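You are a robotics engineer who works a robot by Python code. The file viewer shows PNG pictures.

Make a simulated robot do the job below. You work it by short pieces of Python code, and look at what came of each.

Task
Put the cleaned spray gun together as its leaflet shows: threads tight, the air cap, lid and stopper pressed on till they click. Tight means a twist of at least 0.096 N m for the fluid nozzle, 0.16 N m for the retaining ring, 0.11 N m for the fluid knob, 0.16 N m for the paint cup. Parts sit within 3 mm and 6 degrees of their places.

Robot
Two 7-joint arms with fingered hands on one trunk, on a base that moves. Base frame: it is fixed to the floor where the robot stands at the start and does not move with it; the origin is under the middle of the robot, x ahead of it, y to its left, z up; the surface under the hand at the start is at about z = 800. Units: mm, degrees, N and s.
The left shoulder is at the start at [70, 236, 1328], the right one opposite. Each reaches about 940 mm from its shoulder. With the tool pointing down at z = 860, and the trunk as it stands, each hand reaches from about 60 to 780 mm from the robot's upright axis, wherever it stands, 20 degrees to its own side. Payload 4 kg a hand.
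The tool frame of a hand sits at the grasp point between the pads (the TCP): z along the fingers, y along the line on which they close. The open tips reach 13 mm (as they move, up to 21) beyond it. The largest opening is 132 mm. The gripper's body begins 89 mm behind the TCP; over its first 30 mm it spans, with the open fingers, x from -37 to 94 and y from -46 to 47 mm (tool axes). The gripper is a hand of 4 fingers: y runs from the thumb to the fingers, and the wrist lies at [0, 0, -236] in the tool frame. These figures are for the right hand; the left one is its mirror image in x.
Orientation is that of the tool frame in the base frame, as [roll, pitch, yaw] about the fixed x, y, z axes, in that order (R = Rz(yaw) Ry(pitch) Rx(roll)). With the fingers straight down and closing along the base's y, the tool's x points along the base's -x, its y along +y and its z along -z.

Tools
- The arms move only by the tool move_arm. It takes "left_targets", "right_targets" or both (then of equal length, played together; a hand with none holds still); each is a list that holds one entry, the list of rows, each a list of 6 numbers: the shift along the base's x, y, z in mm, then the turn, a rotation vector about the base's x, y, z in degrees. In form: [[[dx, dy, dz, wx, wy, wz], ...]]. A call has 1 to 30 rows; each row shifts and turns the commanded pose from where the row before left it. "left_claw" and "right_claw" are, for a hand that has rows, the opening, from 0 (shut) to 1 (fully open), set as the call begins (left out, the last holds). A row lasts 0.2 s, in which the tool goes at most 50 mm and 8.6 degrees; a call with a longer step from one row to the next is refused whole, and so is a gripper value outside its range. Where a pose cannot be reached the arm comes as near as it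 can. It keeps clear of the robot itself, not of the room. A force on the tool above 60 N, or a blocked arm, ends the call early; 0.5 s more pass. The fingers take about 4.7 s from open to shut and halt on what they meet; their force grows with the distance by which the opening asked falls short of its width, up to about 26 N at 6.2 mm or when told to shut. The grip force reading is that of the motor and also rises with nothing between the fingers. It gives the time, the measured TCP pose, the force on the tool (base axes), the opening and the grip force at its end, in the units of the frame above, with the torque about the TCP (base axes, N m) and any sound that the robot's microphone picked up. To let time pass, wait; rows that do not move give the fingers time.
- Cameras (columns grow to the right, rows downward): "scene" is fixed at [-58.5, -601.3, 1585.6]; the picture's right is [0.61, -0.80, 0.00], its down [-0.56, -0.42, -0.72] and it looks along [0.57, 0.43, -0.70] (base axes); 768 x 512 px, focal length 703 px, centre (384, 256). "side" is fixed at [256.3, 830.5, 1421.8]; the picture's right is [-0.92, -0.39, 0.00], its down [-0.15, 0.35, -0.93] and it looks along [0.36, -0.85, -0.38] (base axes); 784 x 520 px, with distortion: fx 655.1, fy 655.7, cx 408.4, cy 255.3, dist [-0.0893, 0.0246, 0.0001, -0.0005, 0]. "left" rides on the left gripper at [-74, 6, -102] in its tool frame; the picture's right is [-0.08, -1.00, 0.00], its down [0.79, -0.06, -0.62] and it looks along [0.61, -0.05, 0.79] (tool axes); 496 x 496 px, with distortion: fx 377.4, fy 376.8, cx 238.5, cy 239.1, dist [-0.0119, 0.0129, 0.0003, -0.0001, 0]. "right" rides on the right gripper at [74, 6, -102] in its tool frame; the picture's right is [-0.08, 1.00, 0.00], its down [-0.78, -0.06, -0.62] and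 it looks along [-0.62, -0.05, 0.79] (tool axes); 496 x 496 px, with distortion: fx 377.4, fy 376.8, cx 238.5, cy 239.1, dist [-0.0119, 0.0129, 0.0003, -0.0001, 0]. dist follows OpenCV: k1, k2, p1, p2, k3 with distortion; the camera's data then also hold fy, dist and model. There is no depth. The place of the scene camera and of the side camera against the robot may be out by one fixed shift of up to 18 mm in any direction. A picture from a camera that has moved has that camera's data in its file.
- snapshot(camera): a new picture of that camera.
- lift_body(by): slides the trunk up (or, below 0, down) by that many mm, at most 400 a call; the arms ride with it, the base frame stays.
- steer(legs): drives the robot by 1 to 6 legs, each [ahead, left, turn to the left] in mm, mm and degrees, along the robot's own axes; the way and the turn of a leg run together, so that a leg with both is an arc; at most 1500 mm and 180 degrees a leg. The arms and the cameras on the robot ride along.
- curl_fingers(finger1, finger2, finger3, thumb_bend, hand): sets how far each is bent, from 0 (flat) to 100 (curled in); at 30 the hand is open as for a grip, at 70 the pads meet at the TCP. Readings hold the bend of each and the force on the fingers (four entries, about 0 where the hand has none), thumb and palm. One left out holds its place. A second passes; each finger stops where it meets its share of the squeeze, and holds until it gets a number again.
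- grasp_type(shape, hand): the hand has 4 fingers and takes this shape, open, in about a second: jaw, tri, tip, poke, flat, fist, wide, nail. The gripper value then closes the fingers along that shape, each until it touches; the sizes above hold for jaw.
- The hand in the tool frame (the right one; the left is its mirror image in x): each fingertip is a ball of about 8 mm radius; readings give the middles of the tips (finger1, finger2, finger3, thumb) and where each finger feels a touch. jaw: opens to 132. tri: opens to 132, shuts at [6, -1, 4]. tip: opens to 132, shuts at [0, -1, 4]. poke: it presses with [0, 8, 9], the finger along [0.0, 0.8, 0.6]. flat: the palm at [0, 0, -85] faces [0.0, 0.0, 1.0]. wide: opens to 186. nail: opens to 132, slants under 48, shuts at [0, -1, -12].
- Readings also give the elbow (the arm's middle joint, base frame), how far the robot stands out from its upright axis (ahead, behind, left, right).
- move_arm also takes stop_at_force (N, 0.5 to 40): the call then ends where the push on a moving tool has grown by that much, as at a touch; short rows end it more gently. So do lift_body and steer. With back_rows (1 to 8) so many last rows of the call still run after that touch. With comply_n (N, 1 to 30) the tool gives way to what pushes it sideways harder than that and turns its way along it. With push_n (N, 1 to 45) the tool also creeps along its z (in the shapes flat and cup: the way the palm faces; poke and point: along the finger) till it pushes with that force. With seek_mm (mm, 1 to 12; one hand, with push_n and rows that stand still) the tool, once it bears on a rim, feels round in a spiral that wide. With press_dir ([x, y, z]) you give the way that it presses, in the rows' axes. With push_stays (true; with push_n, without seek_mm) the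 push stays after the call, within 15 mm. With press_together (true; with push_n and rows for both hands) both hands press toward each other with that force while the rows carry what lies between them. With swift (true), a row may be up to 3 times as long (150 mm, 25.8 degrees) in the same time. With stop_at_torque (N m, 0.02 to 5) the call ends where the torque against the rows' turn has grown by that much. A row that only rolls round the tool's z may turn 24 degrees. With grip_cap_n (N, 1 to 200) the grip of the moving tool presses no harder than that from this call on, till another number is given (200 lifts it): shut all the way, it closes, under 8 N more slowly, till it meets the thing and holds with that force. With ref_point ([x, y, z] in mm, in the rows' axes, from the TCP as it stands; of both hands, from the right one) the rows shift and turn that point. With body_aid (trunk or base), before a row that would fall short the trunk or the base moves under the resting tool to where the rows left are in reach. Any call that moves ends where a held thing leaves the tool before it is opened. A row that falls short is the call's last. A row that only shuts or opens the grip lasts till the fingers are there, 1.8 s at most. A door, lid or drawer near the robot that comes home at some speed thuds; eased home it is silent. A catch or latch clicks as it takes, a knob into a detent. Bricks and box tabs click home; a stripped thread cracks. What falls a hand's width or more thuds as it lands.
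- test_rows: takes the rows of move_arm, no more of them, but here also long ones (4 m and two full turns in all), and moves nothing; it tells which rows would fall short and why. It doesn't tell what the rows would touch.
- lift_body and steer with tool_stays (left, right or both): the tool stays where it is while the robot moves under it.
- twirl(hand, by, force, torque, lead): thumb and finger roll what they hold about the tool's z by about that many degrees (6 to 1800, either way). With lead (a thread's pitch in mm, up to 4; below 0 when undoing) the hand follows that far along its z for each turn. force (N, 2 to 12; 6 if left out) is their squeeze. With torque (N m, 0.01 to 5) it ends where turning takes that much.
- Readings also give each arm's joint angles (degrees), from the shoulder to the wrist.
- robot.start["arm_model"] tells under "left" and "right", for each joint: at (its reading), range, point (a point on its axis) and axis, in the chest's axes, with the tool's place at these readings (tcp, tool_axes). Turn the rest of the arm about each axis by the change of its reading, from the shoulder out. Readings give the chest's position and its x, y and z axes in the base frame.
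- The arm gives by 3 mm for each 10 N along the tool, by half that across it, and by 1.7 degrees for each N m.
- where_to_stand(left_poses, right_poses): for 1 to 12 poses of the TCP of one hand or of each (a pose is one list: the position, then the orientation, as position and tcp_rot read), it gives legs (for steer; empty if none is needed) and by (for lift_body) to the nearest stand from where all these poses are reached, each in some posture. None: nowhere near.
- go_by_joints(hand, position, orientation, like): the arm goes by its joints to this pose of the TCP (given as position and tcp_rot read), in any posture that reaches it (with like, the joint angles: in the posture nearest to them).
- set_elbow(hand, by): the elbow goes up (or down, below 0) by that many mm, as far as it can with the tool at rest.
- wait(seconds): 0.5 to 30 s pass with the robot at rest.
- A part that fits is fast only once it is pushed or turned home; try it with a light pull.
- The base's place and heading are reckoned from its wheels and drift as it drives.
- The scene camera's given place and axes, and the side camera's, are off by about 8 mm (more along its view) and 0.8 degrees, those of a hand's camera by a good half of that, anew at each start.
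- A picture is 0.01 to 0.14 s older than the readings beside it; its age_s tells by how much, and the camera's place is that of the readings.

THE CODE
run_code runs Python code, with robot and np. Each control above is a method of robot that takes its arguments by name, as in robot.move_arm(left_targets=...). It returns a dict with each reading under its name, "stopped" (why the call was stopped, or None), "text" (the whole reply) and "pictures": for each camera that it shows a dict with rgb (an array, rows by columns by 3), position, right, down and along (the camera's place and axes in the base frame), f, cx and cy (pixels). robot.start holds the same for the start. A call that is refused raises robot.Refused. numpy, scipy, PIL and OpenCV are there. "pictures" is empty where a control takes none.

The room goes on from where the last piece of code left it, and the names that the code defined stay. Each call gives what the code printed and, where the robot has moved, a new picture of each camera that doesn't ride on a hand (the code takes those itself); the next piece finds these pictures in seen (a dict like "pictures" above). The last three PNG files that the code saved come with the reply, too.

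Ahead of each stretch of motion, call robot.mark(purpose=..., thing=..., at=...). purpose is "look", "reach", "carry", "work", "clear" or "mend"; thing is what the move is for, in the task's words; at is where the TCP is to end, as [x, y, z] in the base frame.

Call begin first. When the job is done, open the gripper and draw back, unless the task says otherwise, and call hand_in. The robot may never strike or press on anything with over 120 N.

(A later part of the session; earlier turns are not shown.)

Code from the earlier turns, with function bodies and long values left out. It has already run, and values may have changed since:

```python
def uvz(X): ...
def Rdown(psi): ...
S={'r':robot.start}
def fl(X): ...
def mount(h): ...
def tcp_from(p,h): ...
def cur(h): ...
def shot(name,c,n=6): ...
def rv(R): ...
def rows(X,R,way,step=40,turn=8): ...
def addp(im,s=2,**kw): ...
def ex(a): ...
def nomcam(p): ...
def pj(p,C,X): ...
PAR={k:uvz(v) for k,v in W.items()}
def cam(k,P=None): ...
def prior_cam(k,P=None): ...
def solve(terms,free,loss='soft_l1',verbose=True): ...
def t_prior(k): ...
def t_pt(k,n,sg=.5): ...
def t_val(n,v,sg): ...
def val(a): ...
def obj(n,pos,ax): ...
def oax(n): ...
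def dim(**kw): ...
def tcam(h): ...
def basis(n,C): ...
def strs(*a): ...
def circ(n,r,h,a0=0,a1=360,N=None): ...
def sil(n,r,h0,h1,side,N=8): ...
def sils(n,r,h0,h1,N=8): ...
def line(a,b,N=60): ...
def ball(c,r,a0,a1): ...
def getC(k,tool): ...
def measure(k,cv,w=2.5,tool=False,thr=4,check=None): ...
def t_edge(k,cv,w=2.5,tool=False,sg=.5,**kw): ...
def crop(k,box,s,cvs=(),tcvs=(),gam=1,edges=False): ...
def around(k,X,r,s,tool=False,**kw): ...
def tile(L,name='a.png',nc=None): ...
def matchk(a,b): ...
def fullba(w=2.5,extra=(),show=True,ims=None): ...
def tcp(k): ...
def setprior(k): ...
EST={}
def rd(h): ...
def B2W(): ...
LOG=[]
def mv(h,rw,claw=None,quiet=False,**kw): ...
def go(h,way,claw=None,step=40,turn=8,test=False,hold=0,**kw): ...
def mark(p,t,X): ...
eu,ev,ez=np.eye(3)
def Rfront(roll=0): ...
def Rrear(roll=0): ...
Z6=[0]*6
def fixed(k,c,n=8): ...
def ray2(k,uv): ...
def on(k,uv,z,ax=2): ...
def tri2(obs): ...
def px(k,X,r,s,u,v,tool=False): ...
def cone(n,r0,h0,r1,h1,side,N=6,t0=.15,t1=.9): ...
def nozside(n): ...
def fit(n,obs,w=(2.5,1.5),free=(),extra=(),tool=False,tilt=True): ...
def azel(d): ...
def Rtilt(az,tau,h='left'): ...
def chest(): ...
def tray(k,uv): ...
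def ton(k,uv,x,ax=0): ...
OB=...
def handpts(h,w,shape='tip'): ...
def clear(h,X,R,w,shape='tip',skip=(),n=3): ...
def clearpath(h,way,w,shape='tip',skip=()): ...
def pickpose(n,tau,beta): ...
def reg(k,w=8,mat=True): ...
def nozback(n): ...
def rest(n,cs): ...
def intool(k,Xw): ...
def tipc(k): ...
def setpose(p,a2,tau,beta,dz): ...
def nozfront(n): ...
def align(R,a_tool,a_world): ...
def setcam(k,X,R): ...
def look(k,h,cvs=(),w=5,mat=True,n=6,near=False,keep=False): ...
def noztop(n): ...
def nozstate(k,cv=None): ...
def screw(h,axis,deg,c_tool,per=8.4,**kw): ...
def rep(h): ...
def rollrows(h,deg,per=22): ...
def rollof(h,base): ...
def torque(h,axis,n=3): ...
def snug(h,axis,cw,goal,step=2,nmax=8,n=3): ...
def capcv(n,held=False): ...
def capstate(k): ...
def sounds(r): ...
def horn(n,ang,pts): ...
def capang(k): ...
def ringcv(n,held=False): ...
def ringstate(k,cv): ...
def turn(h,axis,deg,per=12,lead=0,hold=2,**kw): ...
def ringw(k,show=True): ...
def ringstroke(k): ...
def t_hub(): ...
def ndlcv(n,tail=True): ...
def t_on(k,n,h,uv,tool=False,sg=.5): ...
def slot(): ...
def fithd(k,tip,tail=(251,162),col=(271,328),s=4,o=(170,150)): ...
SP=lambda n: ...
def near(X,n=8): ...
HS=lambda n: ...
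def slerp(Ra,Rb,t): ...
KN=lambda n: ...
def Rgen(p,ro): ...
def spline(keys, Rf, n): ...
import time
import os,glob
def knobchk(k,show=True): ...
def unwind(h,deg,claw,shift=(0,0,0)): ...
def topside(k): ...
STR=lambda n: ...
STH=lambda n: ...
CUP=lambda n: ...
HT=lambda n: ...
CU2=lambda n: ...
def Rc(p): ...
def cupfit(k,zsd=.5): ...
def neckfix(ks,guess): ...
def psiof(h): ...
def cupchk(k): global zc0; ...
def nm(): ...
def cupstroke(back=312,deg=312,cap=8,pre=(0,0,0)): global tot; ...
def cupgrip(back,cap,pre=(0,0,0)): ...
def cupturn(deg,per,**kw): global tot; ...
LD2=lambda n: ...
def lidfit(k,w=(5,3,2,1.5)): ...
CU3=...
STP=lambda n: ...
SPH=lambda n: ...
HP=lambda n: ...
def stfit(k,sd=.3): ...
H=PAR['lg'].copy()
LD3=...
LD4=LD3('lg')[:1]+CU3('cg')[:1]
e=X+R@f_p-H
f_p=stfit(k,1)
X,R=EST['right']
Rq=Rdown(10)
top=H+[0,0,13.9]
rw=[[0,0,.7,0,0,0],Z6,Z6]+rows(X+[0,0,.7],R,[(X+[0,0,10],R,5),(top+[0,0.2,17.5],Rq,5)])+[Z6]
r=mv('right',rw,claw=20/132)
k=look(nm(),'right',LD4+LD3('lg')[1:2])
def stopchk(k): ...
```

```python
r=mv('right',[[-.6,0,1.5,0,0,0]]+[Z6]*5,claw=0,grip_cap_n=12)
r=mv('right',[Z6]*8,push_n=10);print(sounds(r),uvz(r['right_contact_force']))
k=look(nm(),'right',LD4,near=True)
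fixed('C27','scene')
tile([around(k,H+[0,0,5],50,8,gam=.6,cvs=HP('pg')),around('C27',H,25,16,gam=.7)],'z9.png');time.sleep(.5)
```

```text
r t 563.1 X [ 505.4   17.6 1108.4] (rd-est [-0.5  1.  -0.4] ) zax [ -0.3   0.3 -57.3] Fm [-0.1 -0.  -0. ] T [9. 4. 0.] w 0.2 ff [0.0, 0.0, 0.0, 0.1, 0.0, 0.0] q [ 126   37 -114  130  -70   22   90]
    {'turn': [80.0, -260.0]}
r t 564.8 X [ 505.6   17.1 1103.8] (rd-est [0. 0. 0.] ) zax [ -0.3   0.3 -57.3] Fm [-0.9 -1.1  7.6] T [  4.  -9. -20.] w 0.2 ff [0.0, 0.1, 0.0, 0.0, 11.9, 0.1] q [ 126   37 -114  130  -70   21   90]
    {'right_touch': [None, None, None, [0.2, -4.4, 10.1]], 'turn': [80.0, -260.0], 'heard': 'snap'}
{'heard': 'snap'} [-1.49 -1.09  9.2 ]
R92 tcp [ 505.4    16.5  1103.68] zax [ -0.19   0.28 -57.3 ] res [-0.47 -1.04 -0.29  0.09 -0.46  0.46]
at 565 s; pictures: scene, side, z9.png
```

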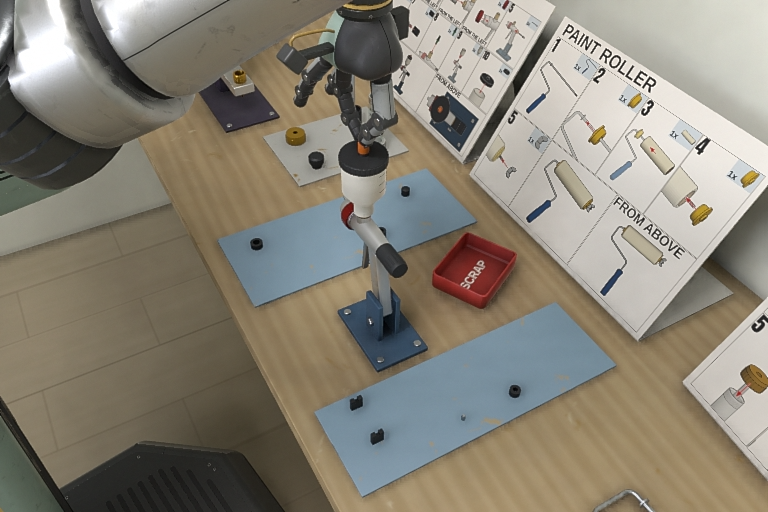

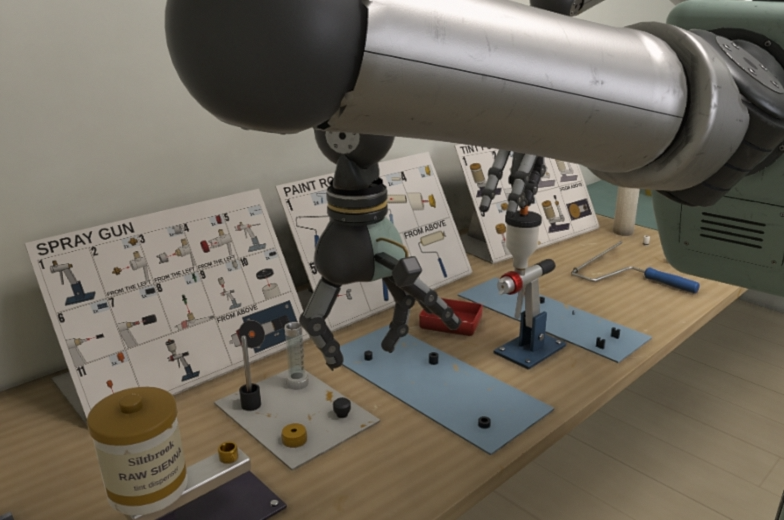

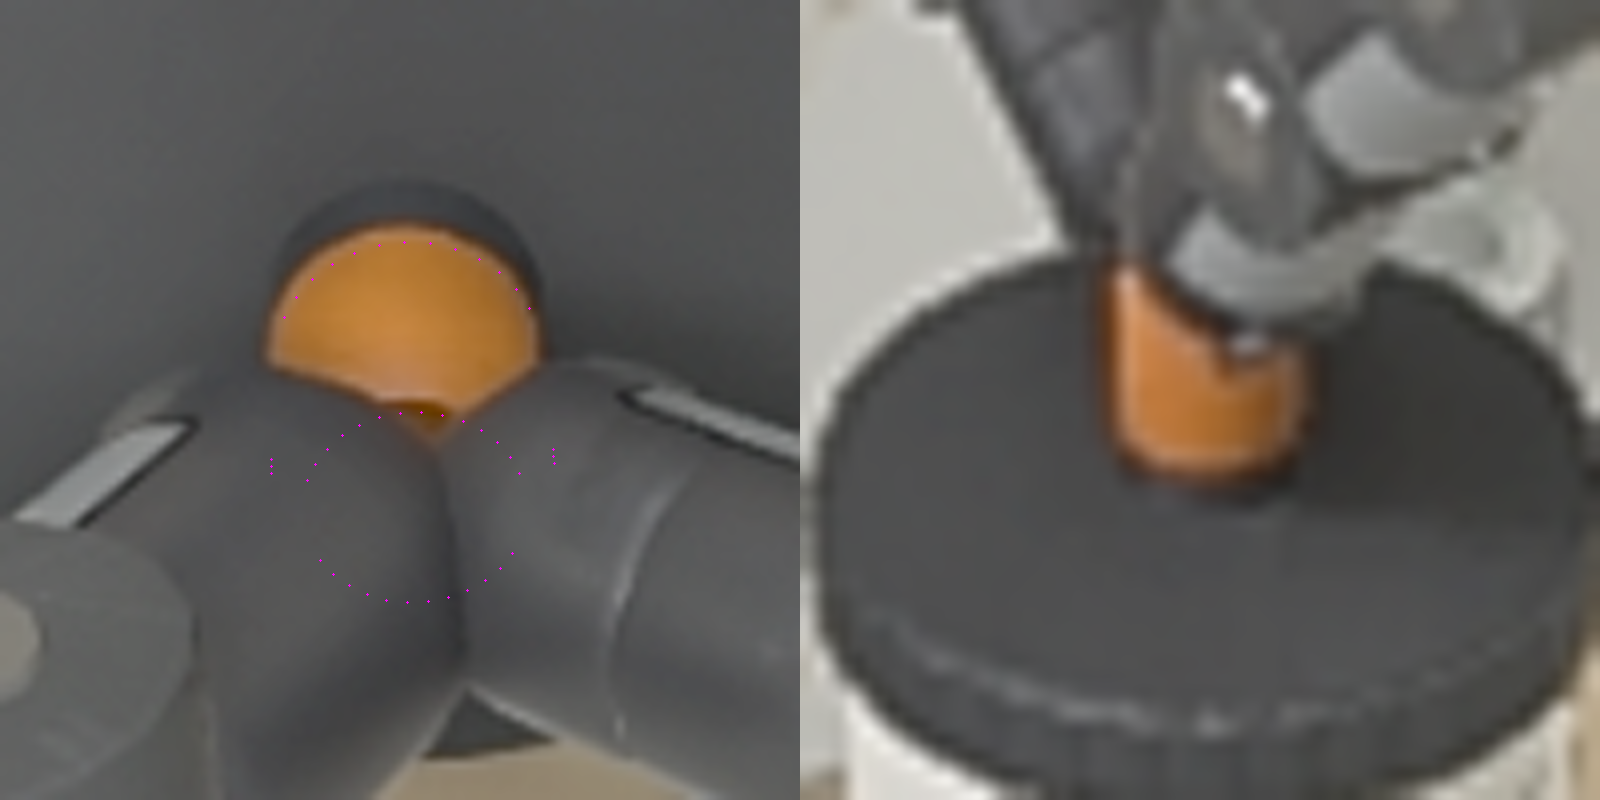

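```python
r=mv('right',[[0,0,2.5,0,0,0]]*2)
r=mv('right',[Z6],claw=21/132)
k=look(nm(),'right',LD4+LD3('lg')[1:2]);PAR['pg'][2]-=1.5;stopchk(k);k_post=k
X,R=EST['right'];top=H+[-.2,.15,13.0]
r=go('right',[(top+[0,0,6],R,4),(top+[0,0,0.3],R,2.9)],hold=1,stop_at_force=2.5)
k=look(nm(),'right',LD4+HP('pg')[:3],near=True);c=intool(k,top);print(c)
if abs(c[0])>.8 or abs(c[1])>.9:
    X,R=EST['right'];r=mv('right',[np.r_[R@[c[0]*.8,c[1]*.8,0],0,0,0],Z6])
    k=look(nm(),'right',LD4+HP('pg')[:3],near=True);c=intool(k,top);print(c)
if abs(c[0])<1 and abs(c[1])<1.1:
    r=mv('right',[Z6]*8,claw=0,grip_cap_n=4);print(sounds(r))
    r=mv('right',[Z6]*6,push_n=1.5,press_dir=ez);print(sounds(r),uvz(r['right_contact_force']))
    k=look(nm(),'right',LD4,near=True);fixed('C28','scene')
    tile([around(k_post,H+[0,0,5],40,8,gam=.6,cvs=HP('pg')),around(k,H+[0,0,5],40,8,gam=.6,cvs=HP('pg')),around('C28',H,20,16,gam=.7)],'z10.png');time.sleep(.5)
```

```text
r t 565.7 X [ 505.3   17.5 1105.2] (rd-est [-0.1  1.  -3.5] ) zax [ -0.2   0.3 -57.3] F [0.1 0.7 0. ] T [-16.  37. -10.] w 0.2 ff [0.1, 0.0, 0.1, 0.0, 0.1, 0.0] q [ 126   37 -114  130  -70   21   90]
    {'turn': [80.0, -260.0]}
r t 566.8 X [ 505.4   17.3 1105.3] (rd-est [-0.   0.8 -3.4] ) zax [ -0.2   0.3 -57.3] Fm [ 0.1 -0.  -0.2] T [-14. -17. -20.] w 20.7 ff [0.0, 0.1, 0.0, 0.0, 0.0, 0.1] q [ 126   37 -114  130  -70   21   90]
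    {'turn': [80.0, -260.0]}
R93 tcp [ 505.61   16.99 1105.54] zax [ -0.22   0.33 -57.3 ] res [ 0.47 -0.6   0.41  0.25  0.39  0.28]
pg [ 505.83   16.12 1091.55] +- [0.23 0.07 0.37] ax [-0.02  0.2  57.3 ] [0.61 0.47] {} rms 0.7 56
head bottom [-0.14  0.02  0.31]
r t 568.0 X [ 504.8   16.4 1092.6] (rd-est [-1.   0.2  0.5] ) zax [ -0.3   0.3 -57.3] F [-0.5 -0.6 -0.8] T [22. -1. 30.] w 20.7 ff [0.1, 0.0, 0.0, 0.1, 0.1, 0.0] q [ 124   37 -115  130  -70   19   90]
    {'turn': [80.0, -260.0]}
R94 tcp [ 505.86   15.75 1092.54] zax [ -0.27   0.29 -57.3 ] res [ 1.63 -0.99 -0.03  0.11  0.36  0.25]
[0.01 0.46 0.72]
r t 570.4 X [ 504.4   16.4 1092.5] (rd-est [-1.4  0.7 -0. ] ) zax [ -0.2   0.3 -57.3] Fm [0.9 0.3 0. ] T [13. -5. 20.] w 8.0 ff [0.1, 4.5, 0.0, 0.0, 3.8, 0.1] q [ 124   37 -115  130  -70   19   90]
    {'right_touch': [None, [-0.1, 7.0, 6.0], None, [-0.7, -6.1, 2.7]], 'turn': [80.0, -260.0]}
{}
r t 571.8 X [ 505.9   16.2 1092.6] (rd-est [0. 0. 0.] ) zax [ -0.2   0.3 -57.3] Fm [ 0.7  1.3 -1.3] T [ 18.   8. -20.] w 7.7 ff [0.1, 4.2, 0.0, 0.1, 3.9, 0.0] q [ 124   37 -114  130  -70   19   90]
    {'right_touch': [None, [-0.1, 7.1, 6.5], None, [0.1, -6.3, 2.7]], 'turn': [80.0, -260.0]}
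{} [-0.14 -0.17 -2.1 ]
R95 tcp [ 505.92   15.55 1092.6 ] zax [ -0.21   0.34 -57.3 ] res [ 0.26 -1.28  0.06  0.75  0.49  0.77]
at 572 s; pictures: scene, side, z10.png
```

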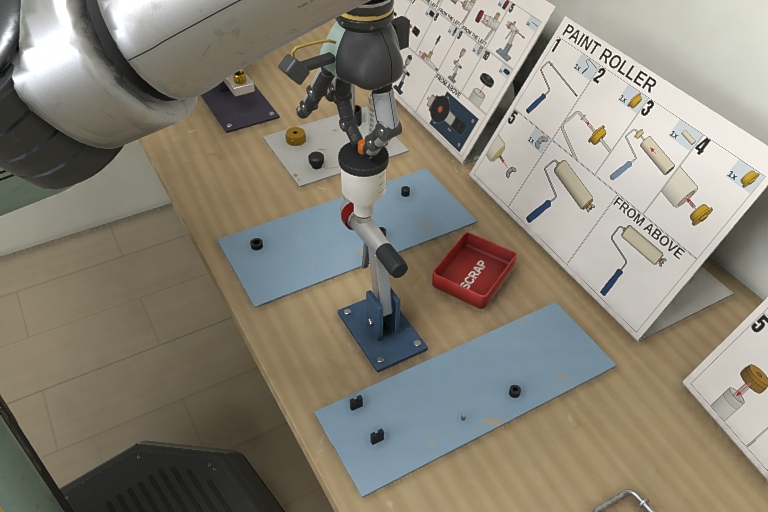

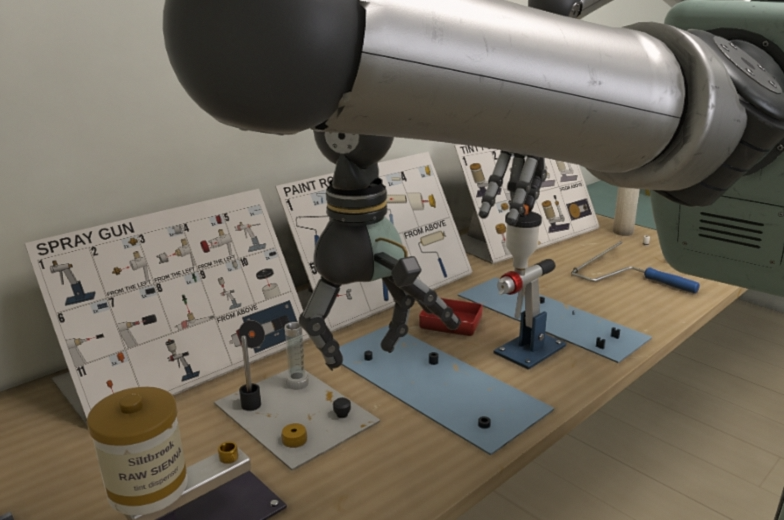

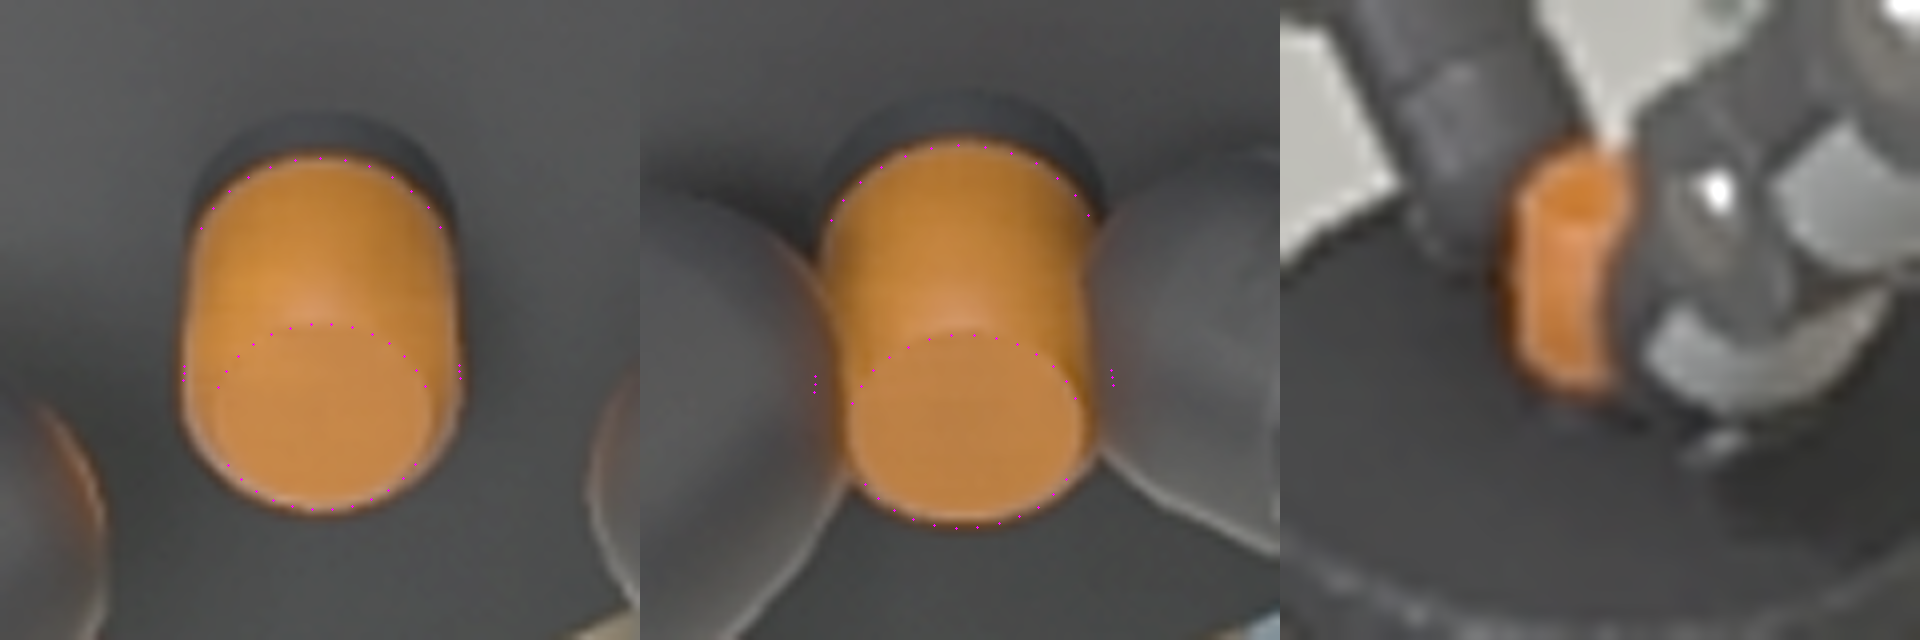

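```python
for f in glob.glob('z*.png'): os.remove(f)
X,R=EST['right'];OB['cupg']+=[(506,16.3,6.5,1063,1092.5)]
End=np.array([430,-190,1130.])
mark('clear','stopper',End)
r=mv('right',[Z6],claw=30/132);print(sounds(r))
keys=[(0,X,(10,)),(3,X+[0,0,35],(10,)),(6,[480,-45,1150],(15,)),(11,End,(30,))]
way=spline(keys,Rdown,11)
print(sorted(clear('right',w[0],w[1],w_)[0] for w in way for w_ in(30,80))[:4])
r=go('right',way[:3],claw=80/132);print(sounds(r))
k=look(nm(),'right',LD4+LD3('lg')[1:2]);stopchk(k)
r=go('right',way[3:],claw=1.0,hold=1);print(sounds(r))
fixed('Sf','side');fixed('Cf','scene');shot('Rf','right')
tile([crop(k,[60,0,400,300],2),around('Sf',np.array([506,0,980.]),100,3),around('Cf',np.array([506,0,1000.]),100,3)],'f1.png')
tile([crop('scene',[0,0,768,512],1),crop('Cf',[0,0,768,512],1),crop('side',[0,0,784,520],1),crop('Sf',[0,0,784,520],1)],'f2.png',2);time.sleep(.5)
print([ (l[1],[s for s in l[4].split('\n') if 'heard' in s]) for l in LOG if 'heard' in l[4]])
```

```text
r t 573.4 X [ 505.8   16.  1093. ] (rd-est [-0.1  0.4  0.4] ) zax [ -0.2   0.3 -57.3] Fm [ 0.1  0.  -0.4] T [-18.  -8.  30.] w 29.2 ff [0.0, 0.0, 0.0, 0.1, 0.0, 0.0] q [ 124   37 -114  130  -70   19   90]
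    {'turn': [80.0, -260.0]}
{}
[(9.8, 'cupg'), (17.5, 'cupg'), (24.1, 'cupg'), (26.0, 'cupg')]
r t 574.5 X [ 505.6   15.  1127.8] (rd-est [-0.3 -0.5  0.2] ) zax [  0.2   0.  -57.3] F [ 0.9  0.  -0.5] T [-10. -26.  30.] w 76.7 ff [0.0, 0.0, 0.0, 0.0, 0.1, 0.0] q [ 130   37 -114  130  -71   24   90]
    {'turn': [80.0, -260.0]}
{}
R96 tcp [ 506.16   14.44 1128.62] zax [  0.22   0.05 -57.3 ] res [ 0.59 -0.91  0.95  0.25 -0.7   0.11]
pg [ 505.76   16.09 1092.08] +- [0.31 0.09 0.52] ax [ 0.02  0.11 57.3 ] [0.84 0.54] {} rms 0.77 54
head bottom [-0.22  0.02  0.84]
r t 576.3 X [ 456.8 -106.1 1146.4] (rd-est [0. 0. 0.] ) zax [  0.   -0.1 -57.3] F [ 0.2  0.1 -0.1] T [ -5. -13.   0.] w 131.3 ff [0.0, 0.1, 0.0, 0.0, 0.0, 0.0] q [ 143   60 -119  144  -81   29   68]
    {'right hand out of reach, approached as far as the arm can': 'row 6 (row 6: joint 4 at its end (1 is at the shoulder); short by 19.0 mm and 2.0 degrees)', 'turn': [100.0, -240.0]}
{'right hand out of reach, approached as far as the arm can': 'row 6 (row 6: joint 4 at its end (1 is at the shoulder); short by 19.0 mm and 2.0 degrees)'}
[(194.1, ['heard: snap']), (534.4, ['heard: snap']), (564.8, ['heard: snap'])]
at 576 s; pictures: scene, side, f2.png
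```

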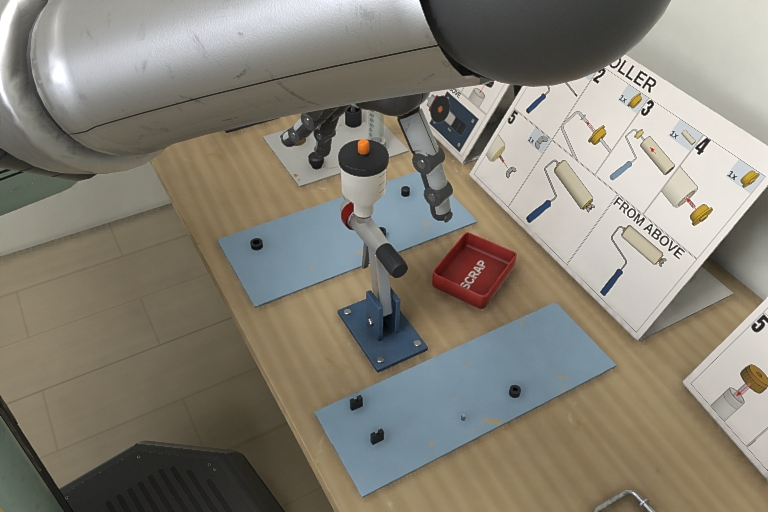

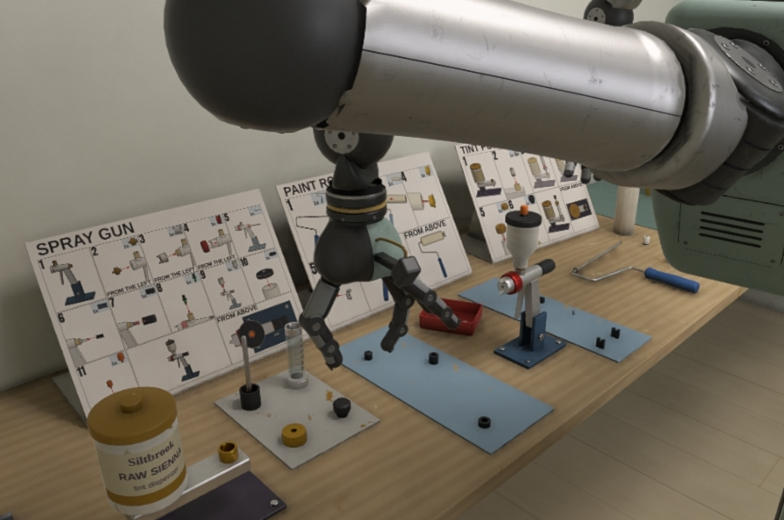

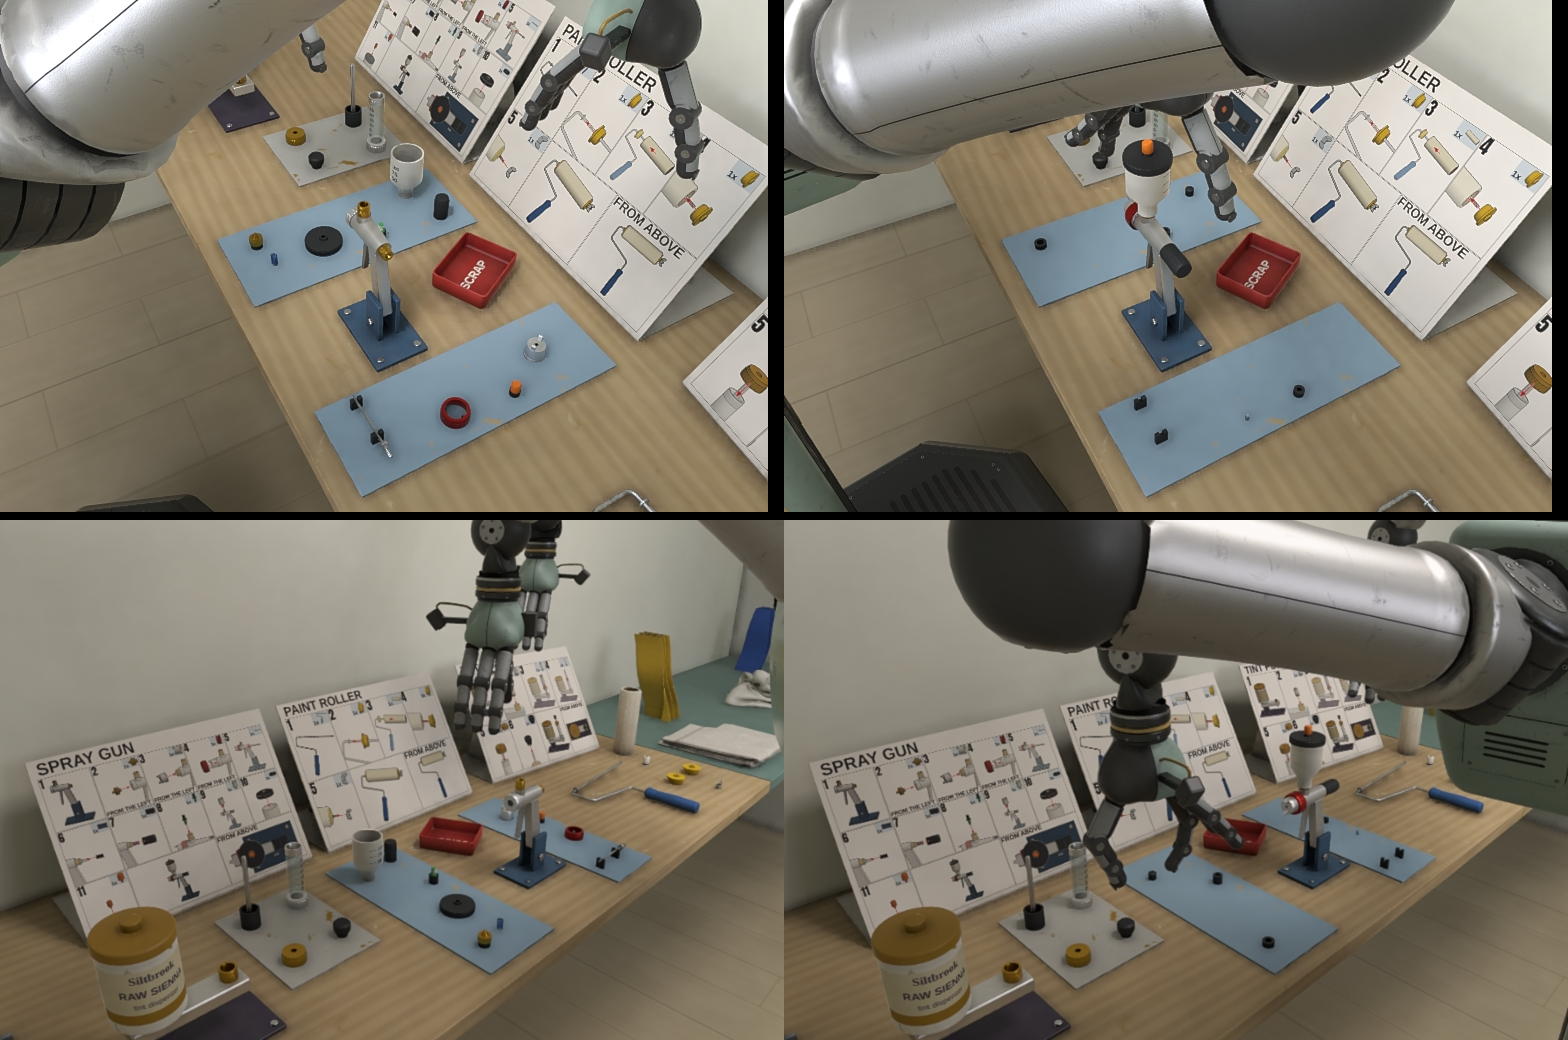

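```python
for h,w in(('right',132),('left',47)):
    X,R=rd(h);print(h,X.round(),clear(h,X,R,w),S['r'][h+'_gripper_width'],S['r'][h+'_contact_force'])
```

```text
right [ 457. -106. 1146.] [(76.0, 'cupg'), (156.3, 'stand'), (173.3, 'tail')] 131.3 [0.2, 0.0, -0.1]
left [ 380.  469. 1060.] [(147.8, 'can'), (243.1, 'table'), (291.1, 'holder')] 47.6 [0.6, -0.7, -0.9]
at 576 s; pictures: none, as the robot has not moved
```

View /workdir/runs/start0/f1.png

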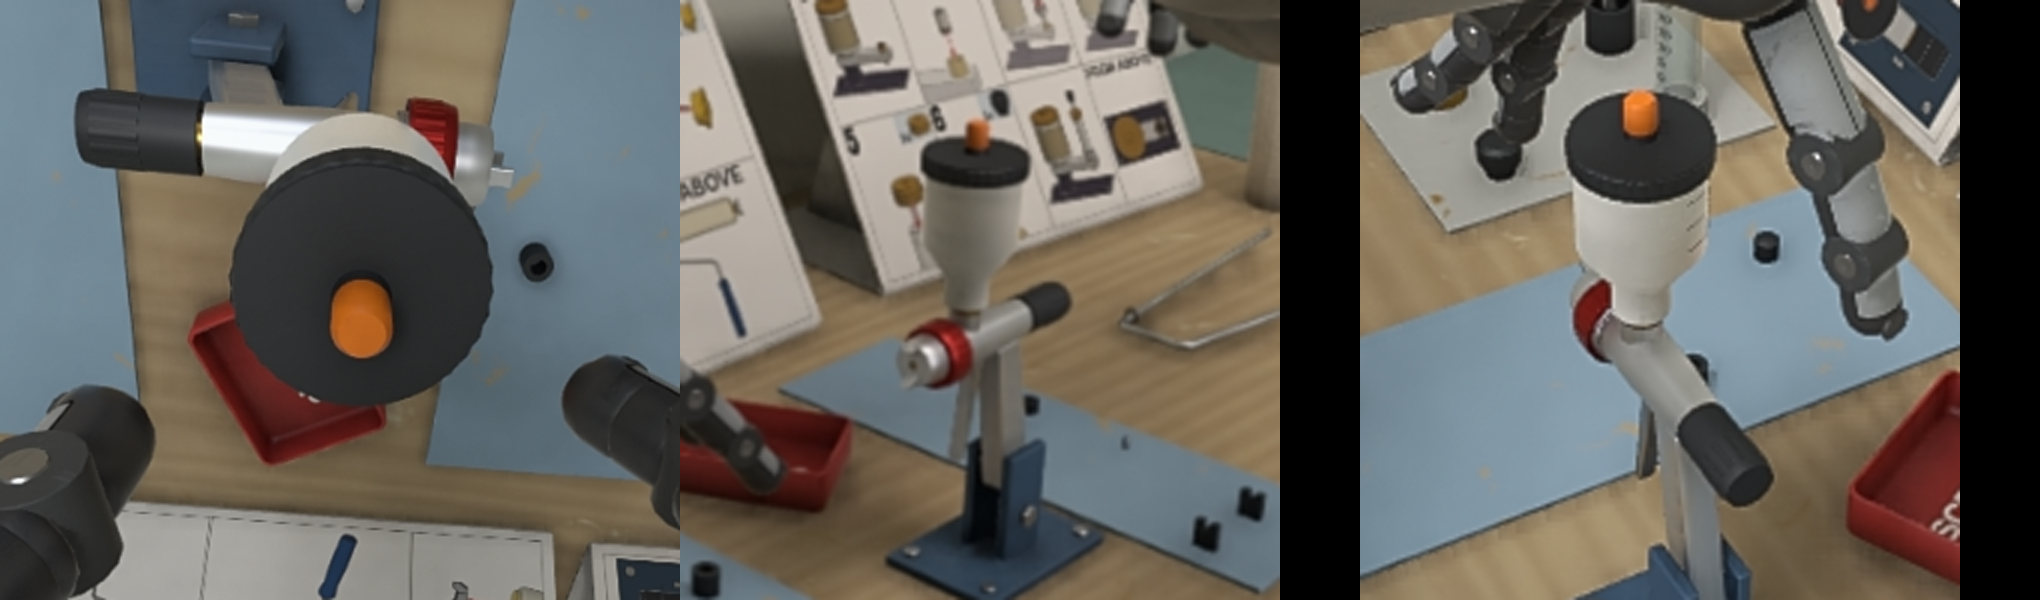

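Request:
hand_in()

```text
Handed in.
```

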